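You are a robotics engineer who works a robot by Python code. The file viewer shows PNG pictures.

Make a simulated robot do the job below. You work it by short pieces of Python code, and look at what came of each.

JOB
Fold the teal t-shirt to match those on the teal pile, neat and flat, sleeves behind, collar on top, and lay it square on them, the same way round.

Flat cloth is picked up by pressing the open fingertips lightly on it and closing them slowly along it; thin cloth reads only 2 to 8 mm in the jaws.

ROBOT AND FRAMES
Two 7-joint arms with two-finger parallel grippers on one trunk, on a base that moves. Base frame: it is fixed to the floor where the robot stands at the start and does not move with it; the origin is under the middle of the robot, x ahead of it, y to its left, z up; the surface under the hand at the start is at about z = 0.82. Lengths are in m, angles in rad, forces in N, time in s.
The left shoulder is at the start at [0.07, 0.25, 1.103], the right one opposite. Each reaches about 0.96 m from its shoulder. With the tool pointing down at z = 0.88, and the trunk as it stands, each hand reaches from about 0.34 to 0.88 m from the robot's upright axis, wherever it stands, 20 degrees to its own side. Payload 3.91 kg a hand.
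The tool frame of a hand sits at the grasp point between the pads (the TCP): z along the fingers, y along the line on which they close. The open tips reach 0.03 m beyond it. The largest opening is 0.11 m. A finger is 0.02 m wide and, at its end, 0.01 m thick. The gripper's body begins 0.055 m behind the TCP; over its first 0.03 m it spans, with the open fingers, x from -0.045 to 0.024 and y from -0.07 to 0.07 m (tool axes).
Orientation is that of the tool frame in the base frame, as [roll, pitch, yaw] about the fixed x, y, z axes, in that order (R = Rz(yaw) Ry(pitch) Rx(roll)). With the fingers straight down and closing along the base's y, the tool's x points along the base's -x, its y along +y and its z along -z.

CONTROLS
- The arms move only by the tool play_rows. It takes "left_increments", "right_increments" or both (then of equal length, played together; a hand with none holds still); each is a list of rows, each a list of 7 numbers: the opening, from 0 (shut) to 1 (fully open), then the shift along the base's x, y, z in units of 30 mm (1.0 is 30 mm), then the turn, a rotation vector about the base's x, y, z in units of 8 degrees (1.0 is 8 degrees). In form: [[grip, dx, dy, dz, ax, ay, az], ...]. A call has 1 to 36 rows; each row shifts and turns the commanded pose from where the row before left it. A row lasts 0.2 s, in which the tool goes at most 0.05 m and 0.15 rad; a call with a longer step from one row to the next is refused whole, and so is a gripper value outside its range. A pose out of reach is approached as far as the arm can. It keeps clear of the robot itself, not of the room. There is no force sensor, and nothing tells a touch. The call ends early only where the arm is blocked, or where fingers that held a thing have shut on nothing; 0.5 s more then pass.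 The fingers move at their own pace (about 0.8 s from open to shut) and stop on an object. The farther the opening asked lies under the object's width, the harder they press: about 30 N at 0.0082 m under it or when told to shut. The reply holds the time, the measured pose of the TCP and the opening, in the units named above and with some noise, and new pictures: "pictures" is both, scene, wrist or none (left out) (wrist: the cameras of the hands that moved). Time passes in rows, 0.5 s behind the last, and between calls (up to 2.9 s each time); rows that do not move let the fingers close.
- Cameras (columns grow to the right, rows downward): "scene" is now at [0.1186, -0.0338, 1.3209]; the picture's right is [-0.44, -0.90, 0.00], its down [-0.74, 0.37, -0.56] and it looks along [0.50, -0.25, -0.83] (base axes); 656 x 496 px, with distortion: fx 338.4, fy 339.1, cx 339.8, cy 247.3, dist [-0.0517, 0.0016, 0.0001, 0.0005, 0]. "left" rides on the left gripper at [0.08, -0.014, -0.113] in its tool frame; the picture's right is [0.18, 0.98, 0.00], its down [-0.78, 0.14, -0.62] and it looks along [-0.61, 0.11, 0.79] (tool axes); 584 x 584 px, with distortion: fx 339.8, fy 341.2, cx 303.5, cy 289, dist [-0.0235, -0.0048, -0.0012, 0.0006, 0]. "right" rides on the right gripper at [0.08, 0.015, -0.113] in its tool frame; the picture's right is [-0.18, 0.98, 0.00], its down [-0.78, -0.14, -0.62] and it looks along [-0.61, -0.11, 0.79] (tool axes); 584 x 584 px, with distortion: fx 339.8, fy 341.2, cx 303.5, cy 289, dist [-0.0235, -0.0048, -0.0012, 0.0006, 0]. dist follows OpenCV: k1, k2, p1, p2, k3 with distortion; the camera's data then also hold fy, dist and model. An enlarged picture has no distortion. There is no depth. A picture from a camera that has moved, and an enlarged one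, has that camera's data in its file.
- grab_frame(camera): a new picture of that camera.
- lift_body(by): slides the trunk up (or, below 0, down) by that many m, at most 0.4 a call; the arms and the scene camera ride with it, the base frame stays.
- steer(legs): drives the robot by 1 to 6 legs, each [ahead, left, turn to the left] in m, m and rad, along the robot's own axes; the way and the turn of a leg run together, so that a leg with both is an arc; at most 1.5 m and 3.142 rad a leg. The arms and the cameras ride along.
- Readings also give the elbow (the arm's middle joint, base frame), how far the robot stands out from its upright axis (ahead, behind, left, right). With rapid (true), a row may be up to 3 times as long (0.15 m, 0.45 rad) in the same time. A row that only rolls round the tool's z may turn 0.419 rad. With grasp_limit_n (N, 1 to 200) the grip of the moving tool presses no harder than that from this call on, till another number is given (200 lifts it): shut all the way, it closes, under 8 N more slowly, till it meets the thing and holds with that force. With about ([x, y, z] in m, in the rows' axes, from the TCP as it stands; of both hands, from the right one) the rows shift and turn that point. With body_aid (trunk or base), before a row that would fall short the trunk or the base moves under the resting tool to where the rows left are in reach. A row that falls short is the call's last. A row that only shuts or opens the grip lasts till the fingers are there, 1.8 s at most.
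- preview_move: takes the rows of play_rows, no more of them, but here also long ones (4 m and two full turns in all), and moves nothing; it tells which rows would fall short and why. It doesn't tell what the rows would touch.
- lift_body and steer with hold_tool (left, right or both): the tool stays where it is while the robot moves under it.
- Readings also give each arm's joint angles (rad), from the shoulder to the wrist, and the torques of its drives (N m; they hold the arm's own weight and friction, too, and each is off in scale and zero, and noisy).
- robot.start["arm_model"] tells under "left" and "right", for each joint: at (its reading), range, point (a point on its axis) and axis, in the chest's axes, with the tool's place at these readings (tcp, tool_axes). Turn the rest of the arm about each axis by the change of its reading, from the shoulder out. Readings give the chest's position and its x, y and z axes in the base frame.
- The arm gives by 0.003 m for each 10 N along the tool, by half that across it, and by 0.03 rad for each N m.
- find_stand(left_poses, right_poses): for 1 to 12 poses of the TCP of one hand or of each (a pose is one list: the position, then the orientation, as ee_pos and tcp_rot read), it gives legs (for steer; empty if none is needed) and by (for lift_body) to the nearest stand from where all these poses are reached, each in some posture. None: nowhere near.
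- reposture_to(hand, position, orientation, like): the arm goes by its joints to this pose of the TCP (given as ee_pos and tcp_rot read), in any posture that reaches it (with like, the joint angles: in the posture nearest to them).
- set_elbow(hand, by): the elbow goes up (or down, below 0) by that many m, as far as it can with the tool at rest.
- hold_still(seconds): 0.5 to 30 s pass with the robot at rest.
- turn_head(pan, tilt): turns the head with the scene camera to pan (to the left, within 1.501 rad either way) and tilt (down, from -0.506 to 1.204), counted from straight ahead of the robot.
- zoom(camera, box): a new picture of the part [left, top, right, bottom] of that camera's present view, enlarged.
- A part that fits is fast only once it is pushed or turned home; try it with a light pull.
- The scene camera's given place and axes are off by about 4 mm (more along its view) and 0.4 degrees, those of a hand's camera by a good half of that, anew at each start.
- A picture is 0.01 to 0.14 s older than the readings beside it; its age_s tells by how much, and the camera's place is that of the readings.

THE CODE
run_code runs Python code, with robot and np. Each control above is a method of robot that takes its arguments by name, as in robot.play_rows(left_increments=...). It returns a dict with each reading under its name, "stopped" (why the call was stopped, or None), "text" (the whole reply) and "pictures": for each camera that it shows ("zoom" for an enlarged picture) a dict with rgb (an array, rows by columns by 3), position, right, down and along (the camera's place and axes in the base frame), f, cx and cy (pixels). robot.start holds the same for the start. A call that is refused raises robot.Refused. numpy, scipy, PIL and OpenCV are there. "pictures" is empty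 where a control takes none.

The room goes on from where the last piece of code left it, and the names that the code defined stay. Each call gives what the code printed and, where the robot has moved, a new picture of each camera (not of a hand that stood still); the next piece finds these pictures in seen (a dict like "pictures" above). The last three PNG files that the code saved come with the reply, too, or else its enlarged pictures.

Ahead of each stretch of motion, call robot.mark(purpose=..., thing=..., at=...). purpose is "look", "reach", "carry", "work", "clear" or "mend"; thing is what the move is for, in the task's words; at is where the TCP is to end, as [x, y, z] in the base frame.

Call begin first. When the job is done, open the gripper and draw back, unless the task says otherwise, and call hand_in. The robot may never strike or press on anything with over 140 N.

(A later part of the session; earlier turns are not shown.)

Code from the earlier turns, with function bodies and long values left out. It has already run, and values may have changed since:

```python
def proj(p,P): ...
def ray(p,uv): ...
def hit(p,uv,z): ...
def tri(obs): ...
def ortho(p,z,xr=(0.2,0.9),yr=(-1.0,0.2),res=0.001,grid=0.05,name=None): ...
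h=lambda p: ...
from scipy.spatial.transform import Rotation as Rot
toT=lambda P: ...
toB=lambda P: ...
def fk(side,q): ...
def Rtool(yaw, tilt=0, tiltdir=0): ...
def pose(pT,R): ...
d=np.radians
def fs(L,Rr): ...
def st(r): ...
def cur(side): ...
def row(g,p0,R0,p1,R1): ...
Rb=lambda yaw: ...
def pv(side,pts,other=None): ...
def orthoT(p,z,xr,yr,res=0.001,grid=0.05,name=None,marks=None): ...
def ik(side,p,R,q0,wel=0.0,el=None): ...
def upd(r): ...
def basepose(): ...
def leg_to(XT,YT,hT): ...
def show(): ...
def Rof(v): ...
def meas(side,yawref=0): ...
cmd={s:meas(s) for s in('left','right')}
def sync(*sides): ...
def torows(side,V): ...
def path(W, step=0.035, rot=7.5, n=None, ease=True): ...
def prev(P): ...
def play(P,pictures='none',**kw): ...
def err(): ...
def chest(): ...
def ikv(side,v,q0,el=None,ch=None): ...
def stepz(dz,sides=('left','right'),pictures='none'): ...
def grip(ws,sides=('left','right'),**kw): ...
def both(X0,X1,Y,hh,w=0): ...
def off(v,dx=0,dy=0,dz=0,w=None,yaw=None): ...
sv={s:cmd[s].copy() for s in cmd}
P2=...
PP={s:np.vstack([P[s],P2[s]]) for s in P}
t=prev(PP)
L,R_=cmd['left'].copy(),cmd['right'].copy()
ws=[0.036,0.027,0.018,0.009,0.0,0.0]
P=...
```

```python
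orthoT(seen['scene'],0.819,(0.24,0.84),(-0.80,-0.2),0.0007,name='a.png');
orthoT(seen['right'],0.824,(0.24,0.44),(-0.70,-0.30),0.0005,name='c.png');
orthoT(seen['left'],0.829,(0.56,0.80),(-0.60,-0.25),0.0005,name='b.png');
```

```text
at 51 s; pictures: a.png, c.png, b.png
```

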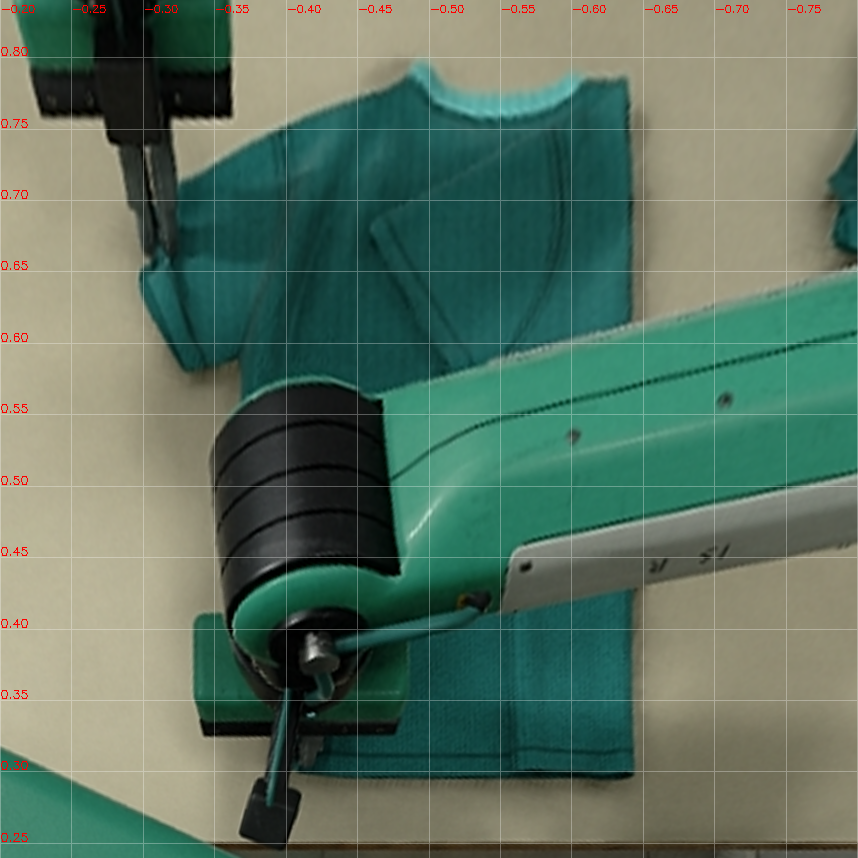

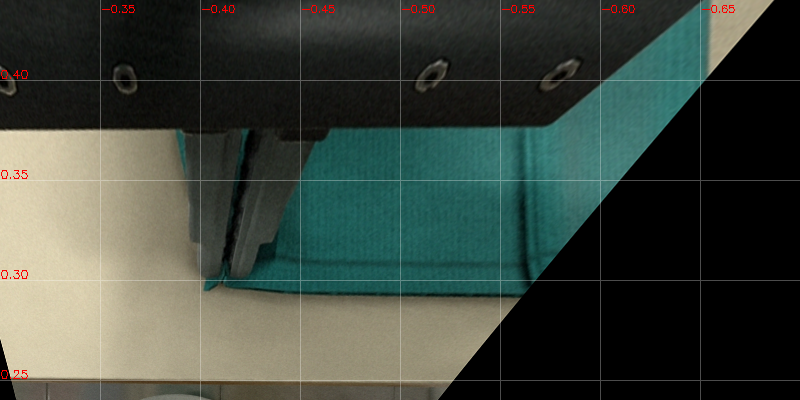

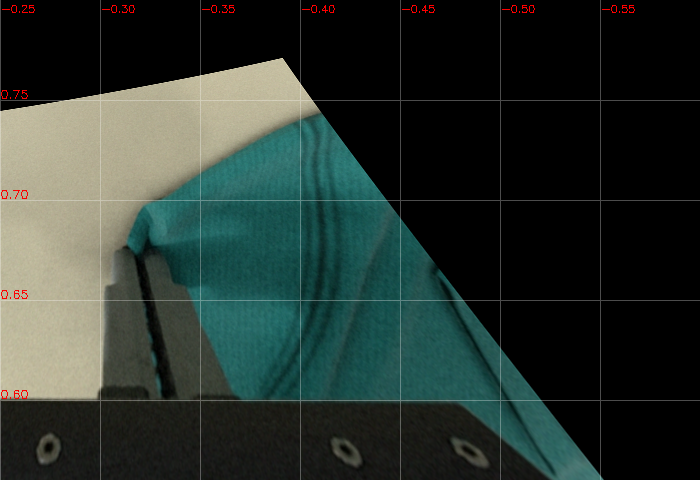

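```python
th=np.radians([8,25,45,65,90,115,135,155,170,180])
WL=[[0.666,-0.4495+0.1325*np.cos(a),0.8545+0.104*np.sin(a)+0.014*a/np.pi,180,0,0,0] for a in th]
WR=[[0.314,-0.449+0.038*np.cos(a),0.8500+0.032*np.sin(a)+0.010*a/np.pi,0,0,0,0] for a in th]
P=path({'left':WL,'right':WR},step=0.024)
t=prev(P); print(len(P['left']),t)
if t.startswith('every'):
    robot.mark(purpose='work',thing='teal t-shirt: fold the second side and sleeve over',at=list(toB(P['left'][-1][:3])))
    r=play(P,pictures='both'); err(); pc=r['pictures']
    orthoT(pc['scene'],0.821,(0.24,0.84),(-0.80,-0.3),0.0007,name='a.png');
    orthoT(pc['right'],0.826,(0.24,0.44),(-0.70,-0.30),0.0005,name='c.png');
    orthoT(pc['left'],0.832,(0.56,0.82),(-0.72,-0.38),0.0005,name='b.png');
```

```text
17 every row is in reach
left at [  0.6653  -0.5819   0.8701 179.9132  -0.0003  -0.2058   0.0031] err mm [-0.7  0.1  1.6] tq [33.34, -1.82, 7.44, -2.19, -0.13, 0.17, 0.16]
right at [ 0.3136 -0.488   0.8596 -0.11   -0.1148 -0.091   0.0034] err mm [-0.4 -1.  -0.4] tq [20.44, -0.02, 7.5, 0.33, 0.12, 0.0, -0.05]
at 56 s; pictures: scene, right, left, a.png, c.png, b.png
```

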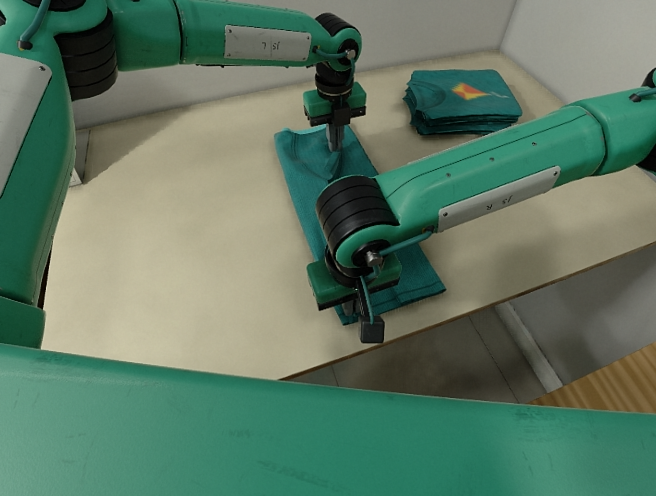

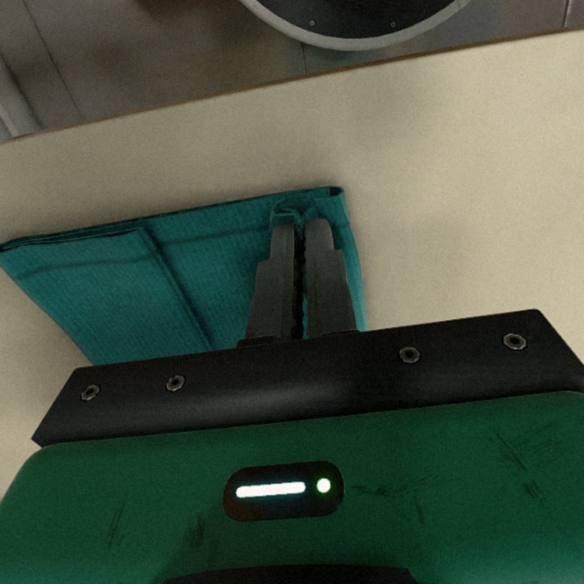

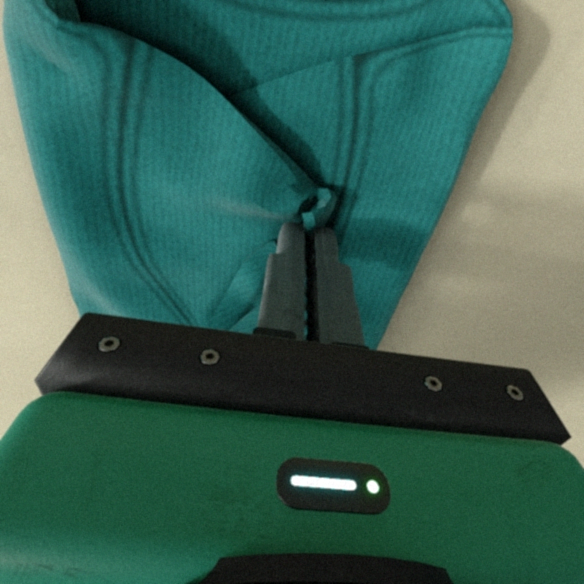

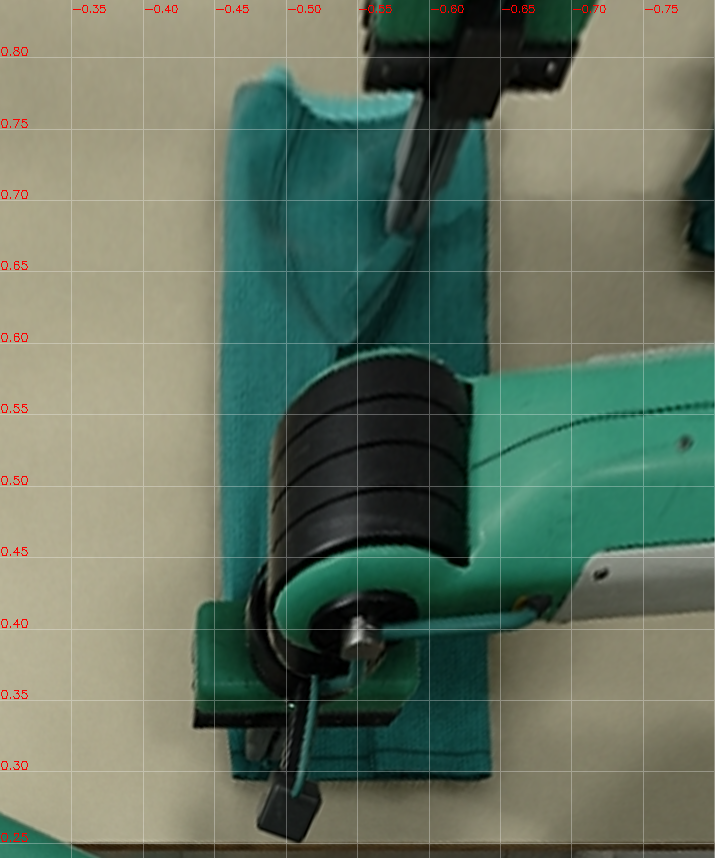

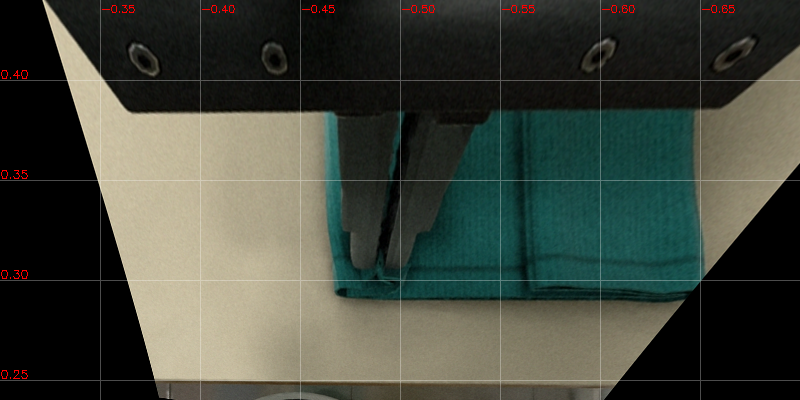

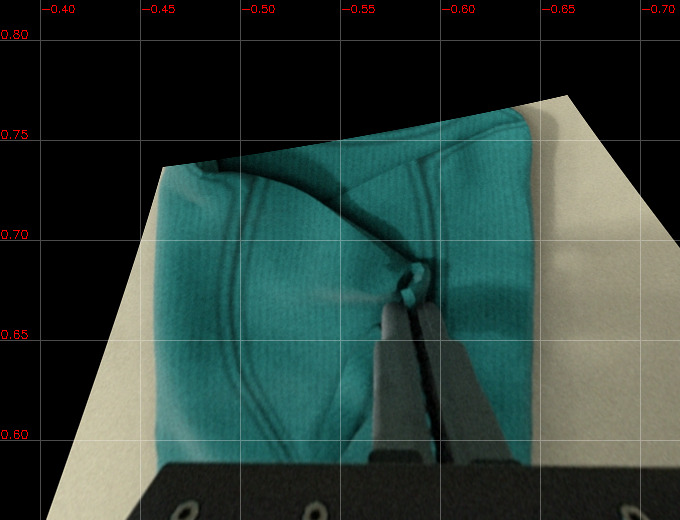

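```python
robot.zoom(camera='right',box=[220,150,400,300]);robot.zoom(camera='scene',box=[255,105,395,225]);robot.zoom(camera='left',box=[180,120,400,340]);
```

```text
at 56 s; pictures: 154_zoom.png, 155_zoom.png, 156_zoom.png
```

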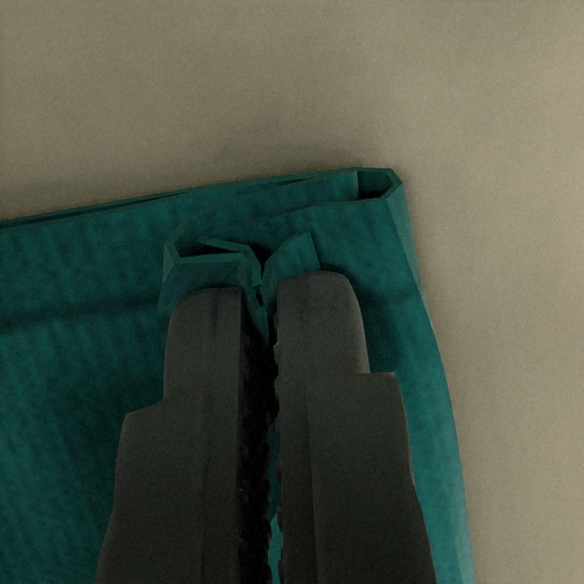

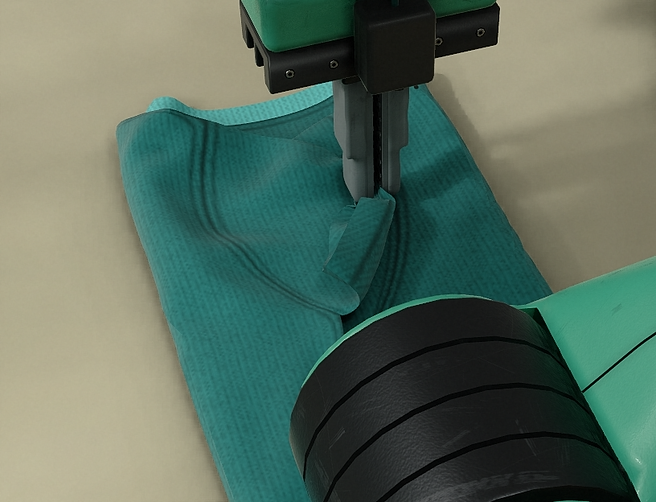

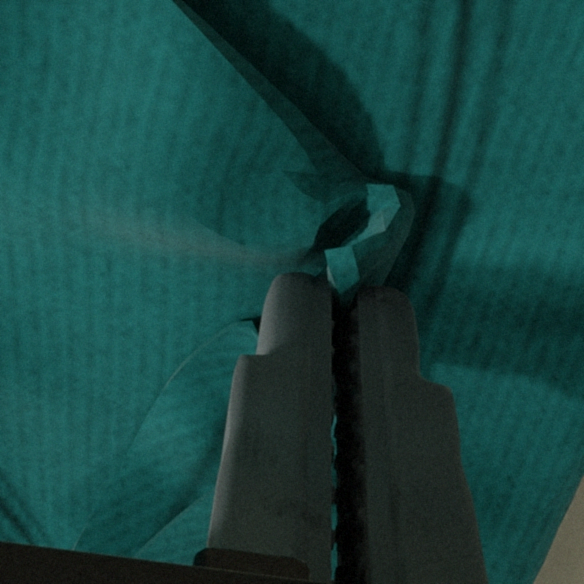

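```python
L,R_=cmd['left'].copy(),cmd['right'].copy()
P=path({'left':[off(L,0,0.018,0.0)],'right':[off(R_,0,0.02,0.002)]},n=3)
robot.mark(purpose='work',thing='teal t-shirt: set the width of the second fold',at=list(toB(P['left'][-1][:3])))
r=play(P,pictures='both'); err(); pc=r['pictures']
orthoT(pc['scene'],0.821,(0.24,0.84),(-0.80,-0.3),0.0007,name='a.png');
orthoT(pc['right'],0.826,(0.24,0.44),(-0.70,-0.30),0.0005,name='c.png');
orthoT(pc['left'],0.832,(0.56,0.82),(-0.72,-0.38),0.0005,name='b.png');
```

```text
left at [  0.6654  -0.5642   0.8696 179.9132  -0.0003  -0.2058   0.0031] err mm [-0.6 -0.2  1.1] tq [32.45, -1.87, 7.15, -2.3, -0.16, 0.26, 0.18]
right at [ 0.3137 -0.4671  0.8614 -0.1099 -0.115  -0.2056  0.0034] err mm [-0.3 -0.1 -0.6] tq [21.16, -0.07, 7.86, 0.56, 0.02, 0.07, -0.03]
at 57 s; pictures: scene, right, left, a.png, c.png, b.png
```

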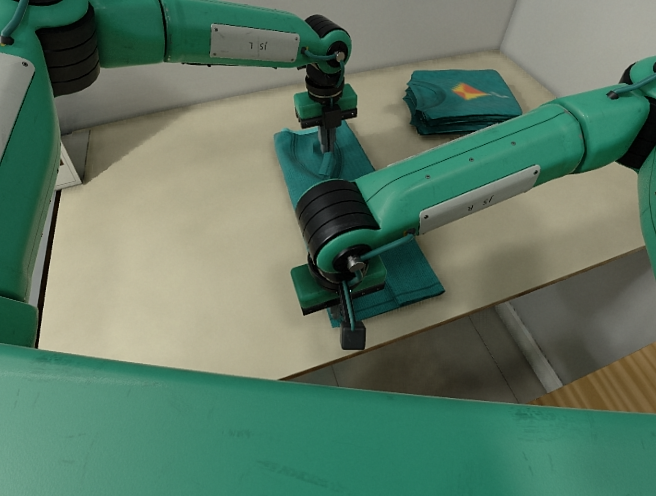

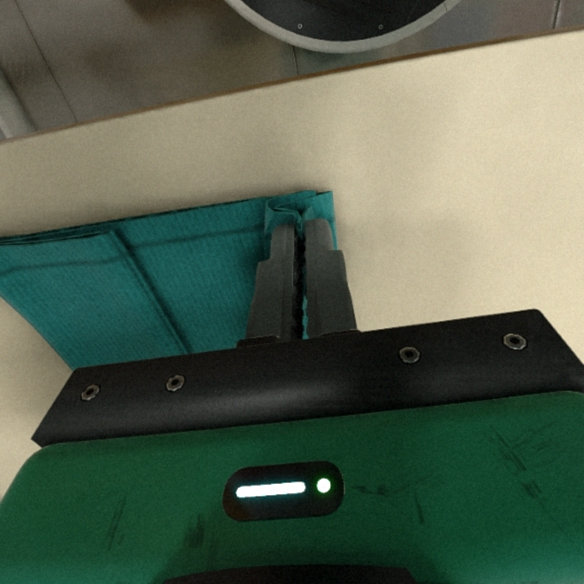

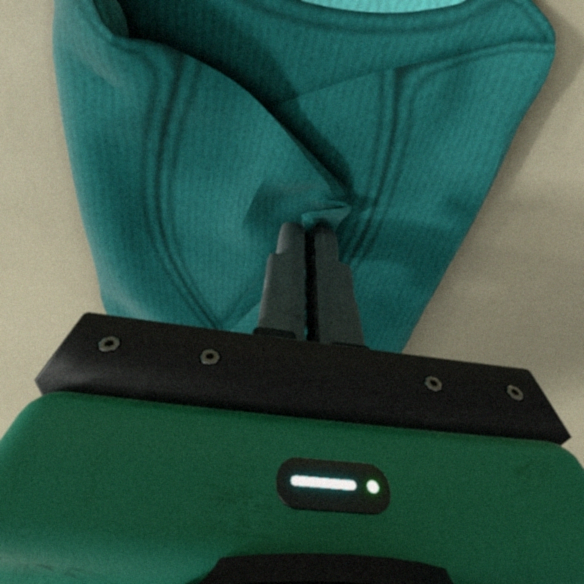

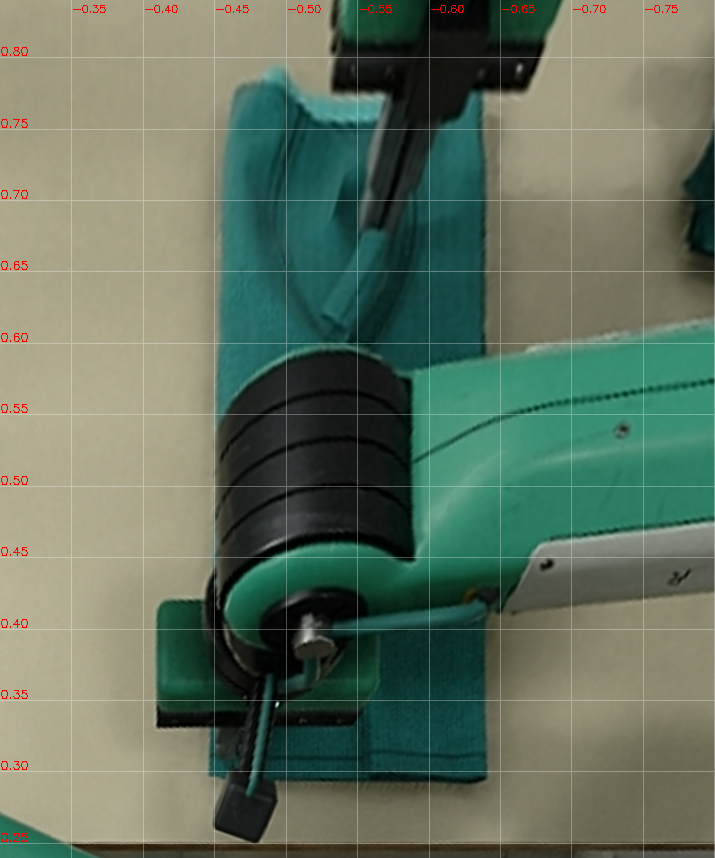

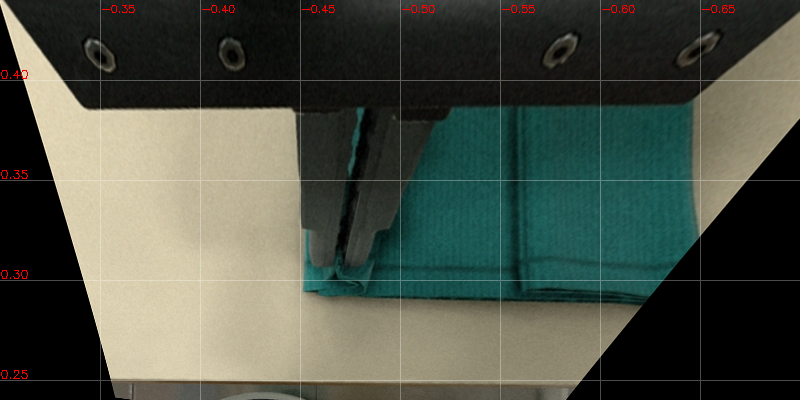

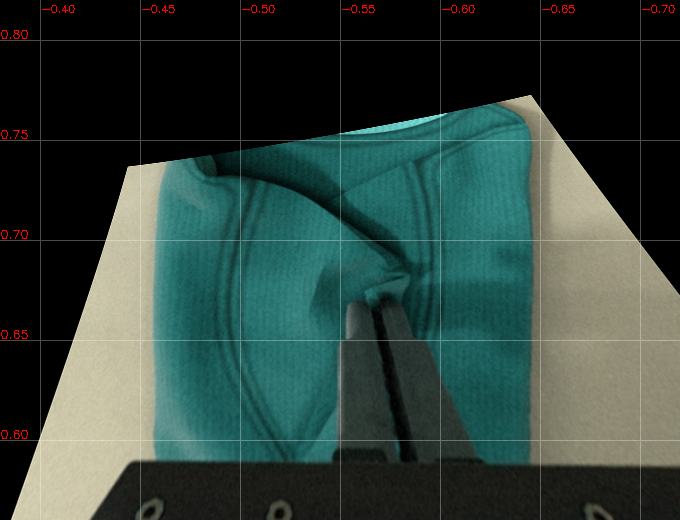

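```python
L,R_=cmd['left'].copy(),cmd['right'].copy()
P={'left':np.array([off(L,0,-0.008,0,0.018),off(L,0,-0.018,0.001,0.036),off(L,0,-0.028,0.002,0.046),off(L,0,-0.036,0.003,0.046)]),
   'right':np.array([off(R_,0,-0.007,0,0.018),off(R_,0,-0.016,0.001,0.036),off(R_,0,-0.024,0.001,0.046),off(R_,0,-0.030,0.002,0.046)])}
robot.mark(purpose='clear',thing='teal t-shirt: let go of the second fold',at=list(toB(P['left'][-1][:3])))
r=play(P); err()
robot.zoom(camera='right',box=[200,140,420,320]);robot.zoom(camera='scene',box=[255,105,395,225]);robot.zoom(camera='left',box=[150,100,430,340]);
```

```text
left at [  0.6648  -0.5997   0.8719 179.9708  -0.172   -0.1485   0.0459] err mm [-1.2  0.3  0.4] tq [33.63, -2.13, 7.23, -2.74, -0.17, 0.14, 0.23]
right at [ 0.3132 -0.4975  0.8633 -0.11   -0.1721 -0.0909  0.0459] err mm [-0.8 -0.5 -0.7] tq [21.86, 0.11, 8.06, 0.7, 0.07, 0.23, -0.01]
at 59 s; pictures: scene, right, left, 160_zoom.png, 161_zoom.png, 162_zoom.png
```

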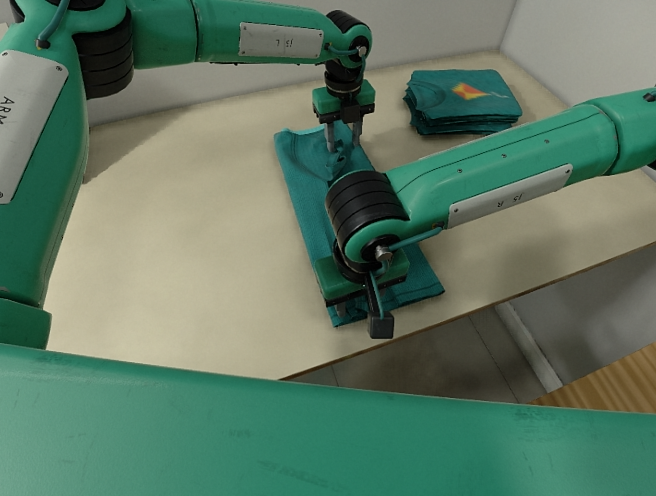

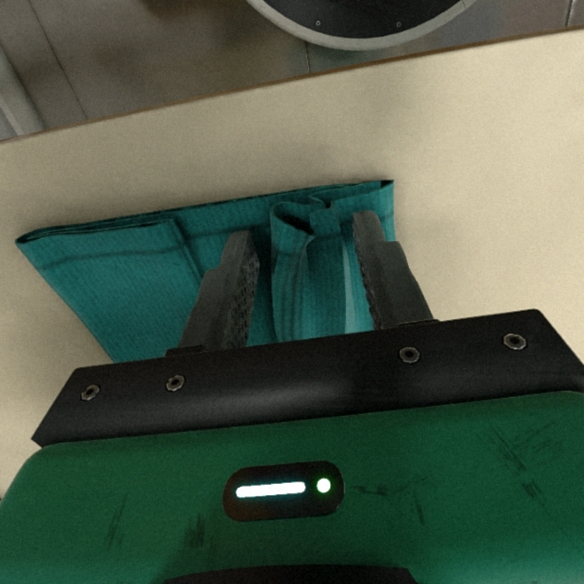

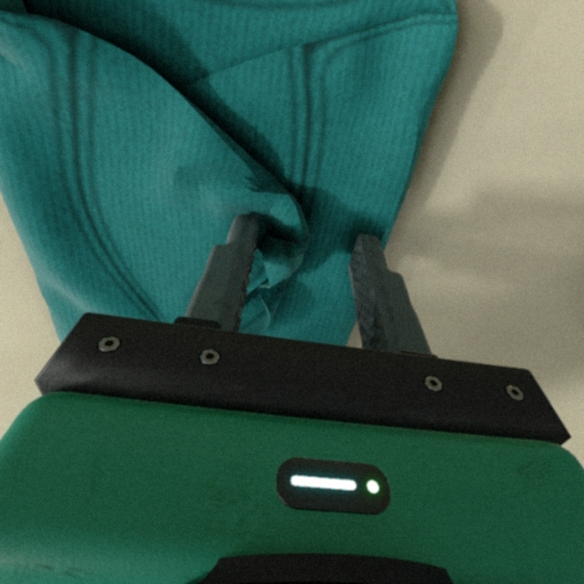

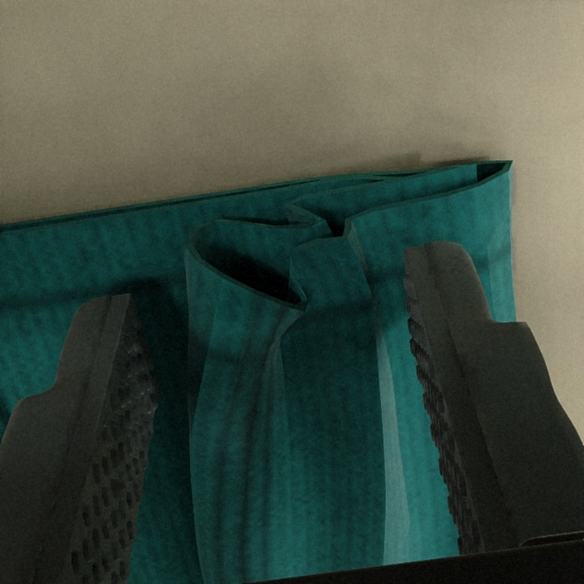

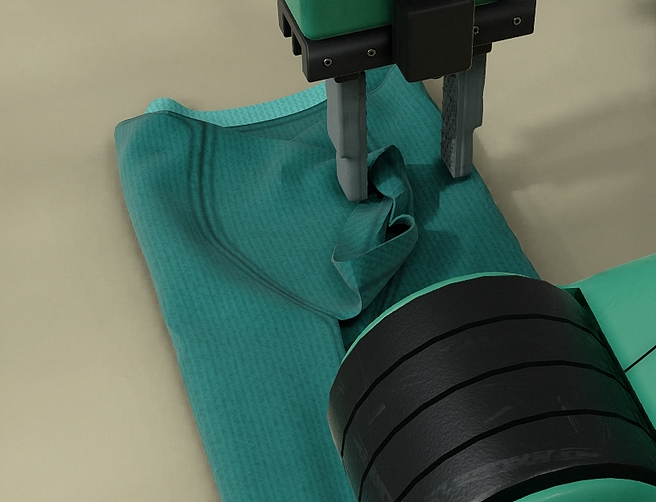

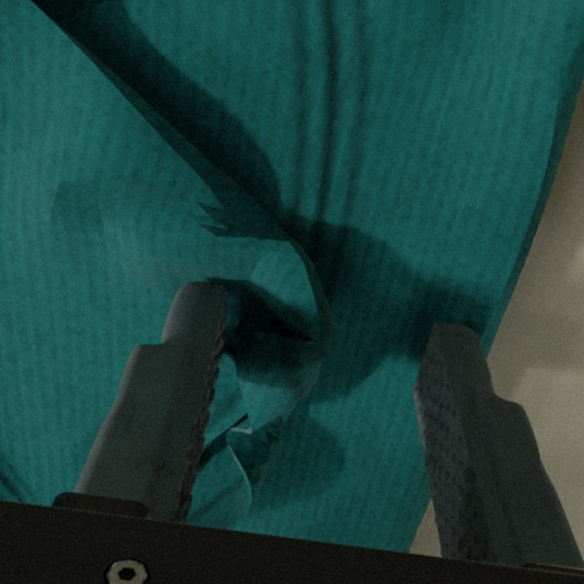

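```python
L,R_=cmd['left'].copy(),cmd['right'].copy()
P=path({'left':[off(L,-0.004,-0.02,-0.001),off(L,-0.008,-0.052,-0.002)],'right':[off(R_,0.002,-0.02,-0.002),off(R_,0.004,-0.06,-0.004)]},step=0.015)
t=prev(P); print(len(P['left']),t)
robot.mark(purpose='work',thing='teal t-shirt: smooth the cuff and hem corner flat',at=list(toB(P['left'][-1][:3])))
r=play(P); err()
robot.zoom(camera='right',box=[220,120,520,340]);robot.zoom(camera='scene',box=[255,105,395,225]);
```

```text
6 every row is in reach
left at [  0.6574  -0.6523   0.8697 179.9707  -0.1719  -0.0912   0.0459] err mm [-0.6 -0.3  0.2] tq [34.47, -1.52, 6.84, -2.53, -0.12, -0.02, 0.16]
right at [ 0.3172 -0.5578  0.8598 -0.1101 -0.1718  0.0343  0.0459] err mm [-0.8 -0.8 -0.2] tq [21.33, -0.21, 7.55, 0.66, -0.08, 0.21, -0.06]
at 61 s; pictures: scene, right, left, 166_zoom.png, 167_zoom.png
```

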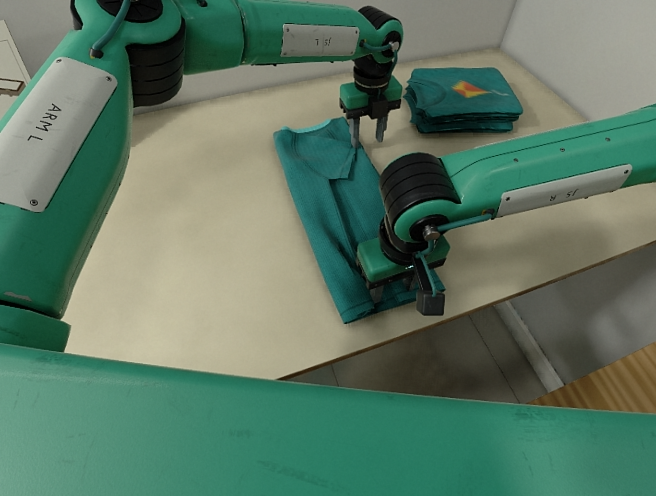

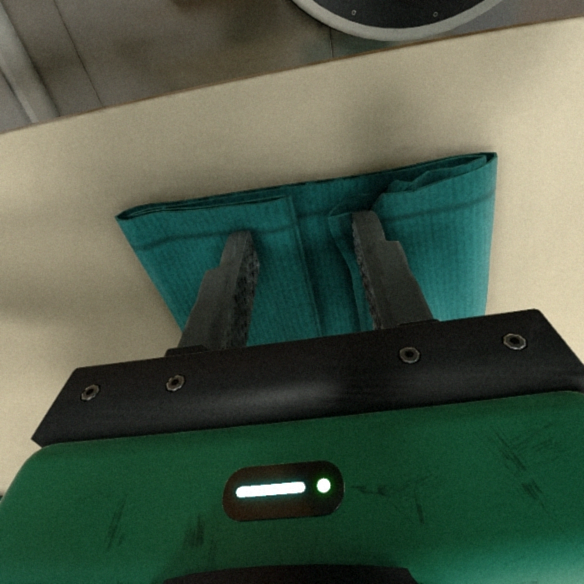

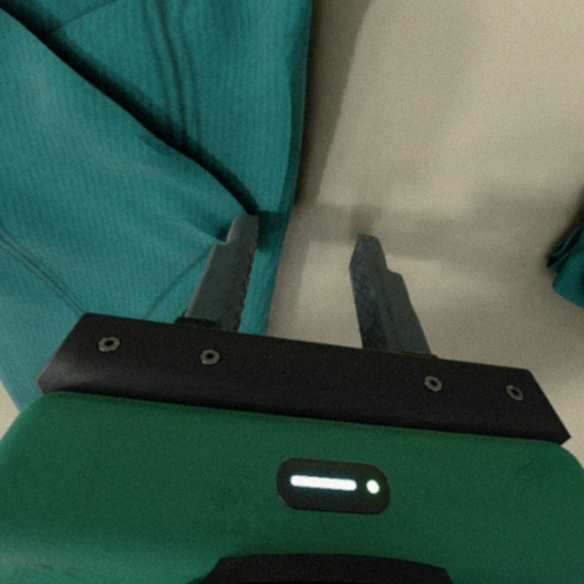

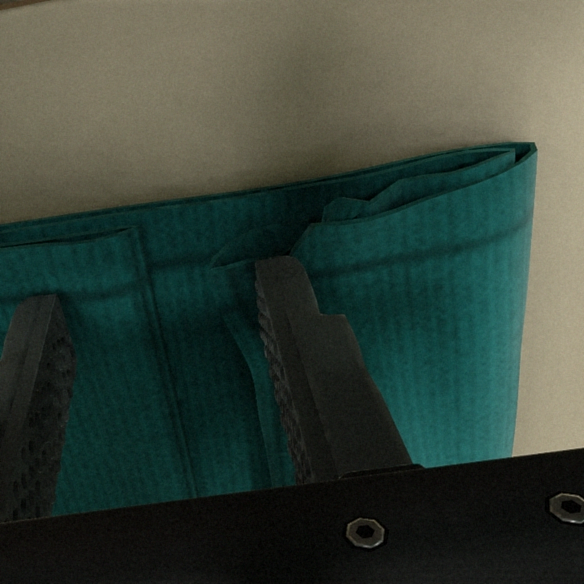

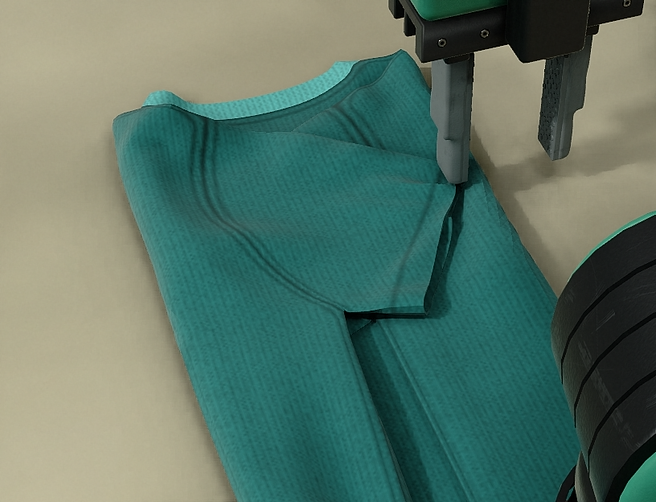

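```python
def rel(v,stand,now=None):
    # the pose that stands to the present base as v stands to the base at 'stand'
    if now is None:
        b,hh=basepose(); now=(b[0],b[1],hh)
    a=now[2]-stand[2]; c,s=np.cos(d(a)),np.sin(d(a)); M=np.array([[c,-s],[s,c]])
    v=np.array(v,float).copy(); v[:2]=M@(v[:2]-stand[:2])+now[:2]; v[3]+=a; v[4:6]=M@v[4:6]; return v
def prevW(WL,WR,step=0.12,rot=40):
    out={'left':[],'right':[]}; last={s:cmd[s] for s in cmd}; idx=[]
    for wl,wr in zip(WL,WR):
        n=1
        for s,w in(('left',wl),('right',wr)):
            dd=np.array(w)-last[s]; n=max(n,int(np.ceil(np.linalg.norm(dd[3:6])/rot)))
        for s,w in(('left',wl),('right',wr)):
            out[s]+=[last[s]+(np.array(w)-last[s])*(k+1)/n for k in range(n)]; last[s]=np.array(w,float)
        idx.append(len(out['left']))
    return idx,robot.preview_move(**{s+'_increments':torows(s,np.array(V)) for s,V in out.items()})['text']
def pair(X,Y,Z,a=0,lean=0,w=0.0,sp=0.148,dz=0.004):
    # two hands side by side; a: heading of the packet axis, lean along that axis
    u=np.array([np.cos(d(a)),np.sin(d(a))]); n=np.array([-u[1],u[0]])
    c=np.array([X,Y])
    return np.array([*(c+n*sp/2),Z+dz,270+a,*(u*lean),w]),np.array([*(c-n*sp/2),Z,-90+a,*(u*lean),w])
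YS=-0.548
for stand in [(-0.2,-0.40,-20),(-0.22,-0.42,-10),(-0.2,-0.35,-25),(-0.25,-0.40,-15)]:
    stand=np.array(stand,float)
    seq=[pair(0.31,YS,0.93),pair(0.31,YS,0.85),pair(0.10,YS,1.05),pair(0.25,YS,1.07),pair(0.46,YS,0.87),pair(0.42,YS,0.93),pair(0.19,YS,0.93,lean=45),pair(0.18,YS,0.845,lean=45),pair(0.225,YS,0.845,lean=45),pair(0.35,YS,1.16)]
    WL=[off(cmd['left'],dz=0.06)]+[rel(p[0],stand) for p in seq]; WR=[off(cmd['right'],dz=0.06)]+[rel(p[1],stand) for p in seq]
    print(stand,prevW(WL,WR))
```

```text
[ -0.2  -0.4 -20. ] ([1, 4, 5, 6, 7, 8, 9, 11, 12, 13, 15], 'left hand would fall short: row 5, 6, 10, 11, 12, 13, 14 (row 5: joint 3, 7 at its end (1 is at the shoulder); short by 0.021 m and 0.017 rad; another posture of the arm reaches the last pose; with body_aid the robot looks for a place from which the rows are in reach)\nright hand would fall short: row 15 (row 15: the arm would meet the other arm; short by 0.147 m and 0.349 rad; another posture of the arm reaches the last pose; with body_aid the robot looks for a place from which the rows are in reach)')
[ -0.22  -0.42 -10.  ] ([1, 4, 5, 6, 7, 8, 9, 11, 12, 13, 15], 'left hand would fall short: row 10, 11, 12, 13, 14, 15 (row 10: joint 3, 7 at its end (1 is at the shoulder); short by 0.03 m and 0.105 rad; another posture of the arm reaches the last pose; with body_aid the robot looks for a place from which the rows are in reach)\nright hand would fall short: row 11, 12, 14 (row 11: joint 4 at its end (1 is at the shoulder); short by 0.015 m and 0.052 rad; another posture of the arm reaches the last pose; with body_aid the robot looks for a place from which the rows are in reach)')
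[ -0.2   -0.35 -25.  ] ([1, 4, 5, 6, 7, 8, 9, 11, 12, 13, 15], 'left hand would fall short: row 5, 6, 10, 11, 12, 13, 14, 15 (row 5: joint 3, 7 at its end (1 is at the shoulder); short by 0.05 m and 0.017 rad; another posture of the arm reaches the last pose; with body_aid the robot looks for a place from which the rows are in reach)')
[ -0.25  -0.4  -15.  ] ([1, 4, 5, 6, 7, 8, 9, 11, 12, 13, 15], 'left hand would fall short: row 10, 11, 12, 13, 14 (row 10: joint 3, 7 at its end (1 is at the shoulder); short by 0.036 m and 0.122 rad; another posture of the arm reaches the last pose; with body_aid the robot looks for a place from which the rows are in reach)\nright hand would fall short: row 15 (row 15: the arm would meet the other arm; short by 0.168 m and 0.384 rad; another posture of the arm reaches the last pose; with body_aid the robot looks for a place from which the rows are in reach)')
at 62 s; pictures: scene
```

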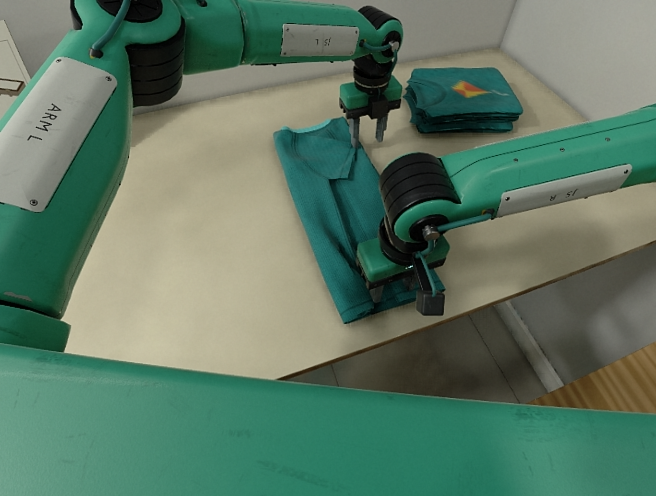

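```python
def vecR(pT,M,yawref,w):
    zt=M[:,2]; a=np.arccos(np.clip(-zt[2],-1,1)); n=np.linalg.norm(zt[:2])+1e-12
    lx,ly=np.degrees(a*zt[:2]/n)
    M0=Rot.from_rotvec(np.radians([ly,-lx,0.])).inv().as_matrix()@M
    yw=np.degrees(np.arctan2(-M0[1,0],-M0[0,0])); yw+=360*round((yawref-yw)/360)
    return np.array([*pT,yw,lx,ly,w])
D0=Rot.from_matrix(np.diag([-1.,1,-1]))
def hand(side,tip,a=0,lean=0,conv=15,w=0.0):
    sg=1 if side=='left' else -1
    R=Rot.from_euler('z',d(a))*Rot.from_euler('y',-d(lean))*Rot.from_euler('x',-sg*d(conv))*Rot.from_euler('z',d(90*sg))*D0
    M=R.as_matrix(); return vecR(np.array(tip)-0.03*M[:,2],M,90*sg+a,w)
def pair(X,Y,Z,a=0,lean=0,w=0.0,sp=0.14,dz=0.005,conv=(15,15)):
    n=np.array([-np.sin(d(a)),np.cos(d(a))]); c=np.array([X,Y])
    return hand('left',[*(c+n*sp/2),Z+dz],a,lean,conv[0],w),hand('right',[*(c-n*sp/2),Z],a,lean,conv[1],w)
print(pair(0.3,YS,0.82),pair(0.3,YS,0.82,lean=45))
for cv in (15,12):
  for stand in [(-0.2,-0.40,-20),(-0.22,-0.42,-10),(-0.25,-0.40,-15)]:
    stand=np.array(stand,float); k=dict(conv=(cv,cv))
    seq=[pair(0.31,YS,0.90,**k),pair(0.31,YS,0.82,**k),pair(0.10,YS,1.02,**k),pair(0.25,YS,1.04,**k),pair(0.46,YS,0.84,**k),pair(0.42,YS,0.90,**k),pair(0.21,YS,0.90,lean=45,**k),pair(0.20,YS,0.825,lean=45,**k),pair(0.245,YS,0.825,lean=45,**k),pair(0.35,YS,1.13,**k)]
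    WL=[off(cmd['left'],dz=0.06)]+[rel(p[0],stand) for p in seq]; WR=[off(cmd['right'],dz=0.06)]+[rel(p[1],stand) for p in seq]
    print(cv,stand,prevW(WL,WR))
```

```text
(array([  0.3   ,  -0.4702,   0.854 ,  90.    ,   0.    , -15.    ,
         0.    ]), array([  0.3   ,  -0.6258,   0.849 , -90.    ,   0.    ,  15.    ,
         0.    ])) (array([  0.2795,  -0.4702,   0.8455,  83.7572,  43.876 , -16.6262,
         0.    ]), array([  0.2795,  -0.6258,   0.8405, -83.7572,  43.876 ,  16.6262,
         0.    ]))
15 [ -0.2  -0.4 -20. ] ([1, 4, 5, 6, 7, 8, 9, 11, 12, 13, 15], 'left hand would fall short: row 11, 12 (row 11: joint 4 at its end (1 is at the shoulder); short by 0.03 m and 0.105 rad; another posture of the arm reaches the last pose; with body_aid the robot looks for a place from which the rows are in reach)')
15 [ -0.22  -0.42 -10.  ] ([1, 4, 5, 6, 7, 8, 9, 11, 12, 13, 15], 'right hand would fall short: row 11, 12 (row 11: joint 4 at its end (1 is at the shoulder); short by 0.016 m and 0.052 rad; another posture of the arm reaches the last pose; with body_aid the robot looks for a place from which the rows are in reach)')
15 [ -0.25  -0.4  -15.  ] ([1, 4, 5, 6, 7, 8, 9, 11, 12, 13, 15], 'every row is in reach')
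12 [ -0.2  -0.4 -20. ] ([1, 4, 5, 6, 7, 8, 9, 11, 12, 13, 15], 'left hand would fall short: row 11, 12 (row 11: joint 4 at its end (1 is at the shoulder); short by 0.019 m and 0.07 rad; another posture of the arm reaches the last pose; with body_aid the robot looks for a place from which the rows are in reach)')
12 [ -0.22  -0.42 -10.  ] ([1, 4, 5, 6, 7, 8, 9, 11, 12, 13, 15], 'right hand would fall short: row 11, 12 (row 11: joint 4 at its end (1 is at the shoulder); short by 0.017 m and 0.052 rad; another posture of the arm reaches the last pose; with body_aid the robot looks for a place from which the rows are in reach)')
12 [ -0.25  -0.4  -15.  ] ([1, 4, 5, 6, 7, 8, 9, 11, 12, 13, 15], 'every row is in reach')
at 62 s; pictures: scene
```

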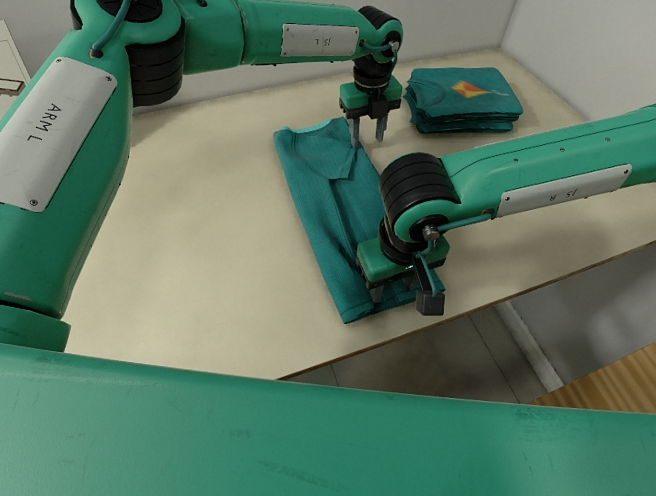

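```python
k=dict(conv=(12,12))
for stand in [(0.17,-0.52,-45),(0.15,-0.48,-45),(0.2,-0.55,-40),(0.17,-0.52,-55),(0.17,-0.52,-35)]:
    stand=np.array(stand,float); s0=np.array([-0.25,-0.40,-15.])
    WL=[off(cmd['left'],dz=0.06)]; WR=[off(cmd['right'],dz=0.06)]
    for p in [pair(0.31,YS,0.90,**k),pair(0.33,YS,1.13,**k)]: WL.append(rel(p[0],s0));WR.append(rel(p[1],s0))
    for p in [pair(0.76,-0.79,1.13,a=-105,**k),pair(0.735,-0.89,1.0,a=-105,**k),pair(0.705,-1.01,0.885,a=-105,**k),pair(0.695,-1.05,0.885,a=-105,**k),pair(0.705,-1.02,0.885,a=-105,lean=-20,**k)]:
        WL.append(rel(p[0],stand));WR.append(rel(p[1],stand))
    print(stand,prevW(WL,WR))
for X in (0.0,-0.1,-0.2):
    r=fs([pose([X,-0.15,0.95],Rtool(0)),pose([X+0.3,-0.15,0.95],Rtool(0))],[pose([X,-0.55,0.95],Rtool(0)),pose([X+0.3,-0.55,0.95],Rtool(0))]); print(X,r['text'])
```

```text
[  0.17  -0.52 -45.  ] ([1, 4, 5, 7, 8, 9, 10, 11], 'left hand would fall short: row 10, 11 (row 10: joint 4 at its end (1 is at the shoulder); short by 0.039 m and 0.0 rad; no clear posture reaches the last pose from here; it does with the base 0.2 m ahead and 0.0 to the left; with body_aid the robot looks for a place from which the rows are in reach)')
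[  0.15  -0.48 -45.  ] ([1, 4, 5, 7, 8, 9, 10, 11], 'left hand would fall short: row 9, 10, 11 (row 9: the arm is stretched; short by 0.096 m and 0.0 rad; no clear posture reaches the last pose from here; it does with the base 0.2 m ahead and 0.0 to the left; with body_aid the robot looks for a place from which the rows are in reach)')
[  0.2   -0.55 -40.  ] ([1, 4, 5, 8, 9, 10, 11, 12], 'left hand would fall short: row 11, 12 (row 11: joint 4 at its end (1 is at the shoulder); short by 0.012 m and 0.0 rad; no clear posture reaches the last pose from here; it does with the base 0.2 m ahead and 0.0 to the left; it does with the tool turned by [-0.297, -0.436, -0.052] rad about the base axes; with body_aid the robot looks for a place from which the rows are in reach)')
[  0.17  -0.52 -55.  ] ([1, 4, 5, 7, 8, 9, 10, 11], 'left hand would fall short: row 11 (row 11: the arm is stretched; short by 0.007 m and 0.122 rad; no clear posture reaches the last pose from here; it does with the base 0.1 m ahead and 0.0 to the left; it does with the tool turned by [-0.454, -0.262, 0.105] rad about the base axes; with body_aid the robot looks for a place from which the rows are in reach)')
[  0.17  -0.52 -35.  ] ([1, 4, 5, 8, 9, 10, 11, 12], 'left hand would fall short: row 10, 11, 12 (row 10: the arm is stretched; short by 0.096 m and 0.0 rad; no clear posture reaches the last pose from here; it does with the base 0.2 m ahead and 0.0 to the left; with body_aid the robot looks for a place from which the rows are in reach)')
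0.0 legs: []
by: -0.3
-0.1 legs: []
by: -0.3
-0.2 legs: []
by: 0.4
at 62 s; pictures: scene
```

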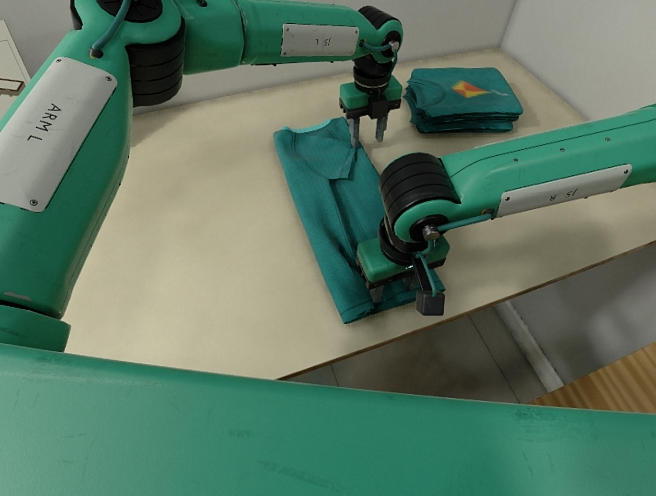

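```python
stand=np.array([-0.25,-0.40,-15.]); k=dict(conv=(12,12))
p=pair(0.315,YS,0.89,w=0.04,sp=0.144,**k)
tl,tr=rel(p[0],stand),rel(p[1],stand); print(tl,tr)
L,R_=cmd['left'].copy(),cmd['right'].copy()
ml=0.5*(L+tl); ml[:3]=[0.63,-0.52,0.93]; mr=0.5*(R_+tr); mr[:3]=[0.36,-0.655,0.925]
P=path({'left':[off(L,0,0,0.03),ml,tl],'right':[off(R_,0,0,0.03),mr,tr]},step=0.04,rot=8)
t=prev(P); print(len(P['left']),t)
if t.startswith('every'):
    robot.mark(purpose='reach',thing='teal t-shirt: hem of the folded strip',at=list(toB(p[1][:3])))
    r=play(P,pictures='scene'); err(); sA=r['pictures']['scene']
    lg=leg_to(*stand); print(lg)
    r=upd(robot.steer(legs=[lg])); 
    cmd['left'],cmd['right']=p[0].copy(),p[1].copy(); show(); err()
    sB=r['pictures']['scene']
    orthoT(sA,0.821,(0.22,0.84),(-0.80,-0.3),0.0007,name='a.png');
    orthoT(sB,0.821,(0.22,0.84),(-0.80,-0.3),0.0007,name='b.png');
```

```text
[  0.5456  -0.5148   0.9243  80.0469  -2.0741 -11.8194   0.04  ] [  0.5185  -0.6689   0.9193 -99.9531   2.0741  11.8194   0.04  ]
15 every row is in reach
left at [  0.5446  -0.5139   0.9239  80.4641  -2.417  -12.1434   0.0397] err mm [-1.   0.8 -0.4] tq [28.2, -4.52, 9.64, -0.42, 0.08, -0.26, 0.07]
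right at [   0.5176   -0.6698    0.9189 -100.1305    2.4419   12.1938    0.04  ] err mm [-0.9 -0.9 -0.4] tq [27.25, -0.97, 9.67, -0.83, -0.03, -0.2, 0.09]
[-0.21866691756030424, -0.13443128834007073, 0.17371485440826087]
left T [ 0.313  -0.4671  0.9251] yaw 90.7 z [-0.003 -0.216 -0.976] w 0.0397 q [1.819, 0.586, -1.841, 1.85, -1.386, 1.173, -0.087] elb [ 0.26 -0.06  1.18]
right T [ 0.3138 -0.6249  0.92  ] yaw -89.8 z [ 0.001  0.216 -0.976] w 0.04 q [1.676, 0.522, -1.688, 1.632, -1.34, 1.339, -0.752] elb [ 0.05 -0.93  1.13]
base (array([-0.2507, -0.4024]), np.float64(-15.040958140559669)) chest z 1.0964 t 67.4 stopped None
left at [  0.313   -0.4671   0.9251  90.6686  -0.1696 -12.4934   0.0397] err mm [-2.   2.7  0.8] tq [27.1, -4.43, 9.29, -0.59, -0.03, -0.27, 0.04]
right at [  0.3138  -0.6249   0.92   -89.7986   0.0459  12.4907   0.04  ] err mm [-1.2  1.3  0.7] tq [26.29, -1.93, 9.22, -1.32, -0.01, -0.04, 0.07]
at 67 s; pictures: scene, right, left, a.png, b.png
```

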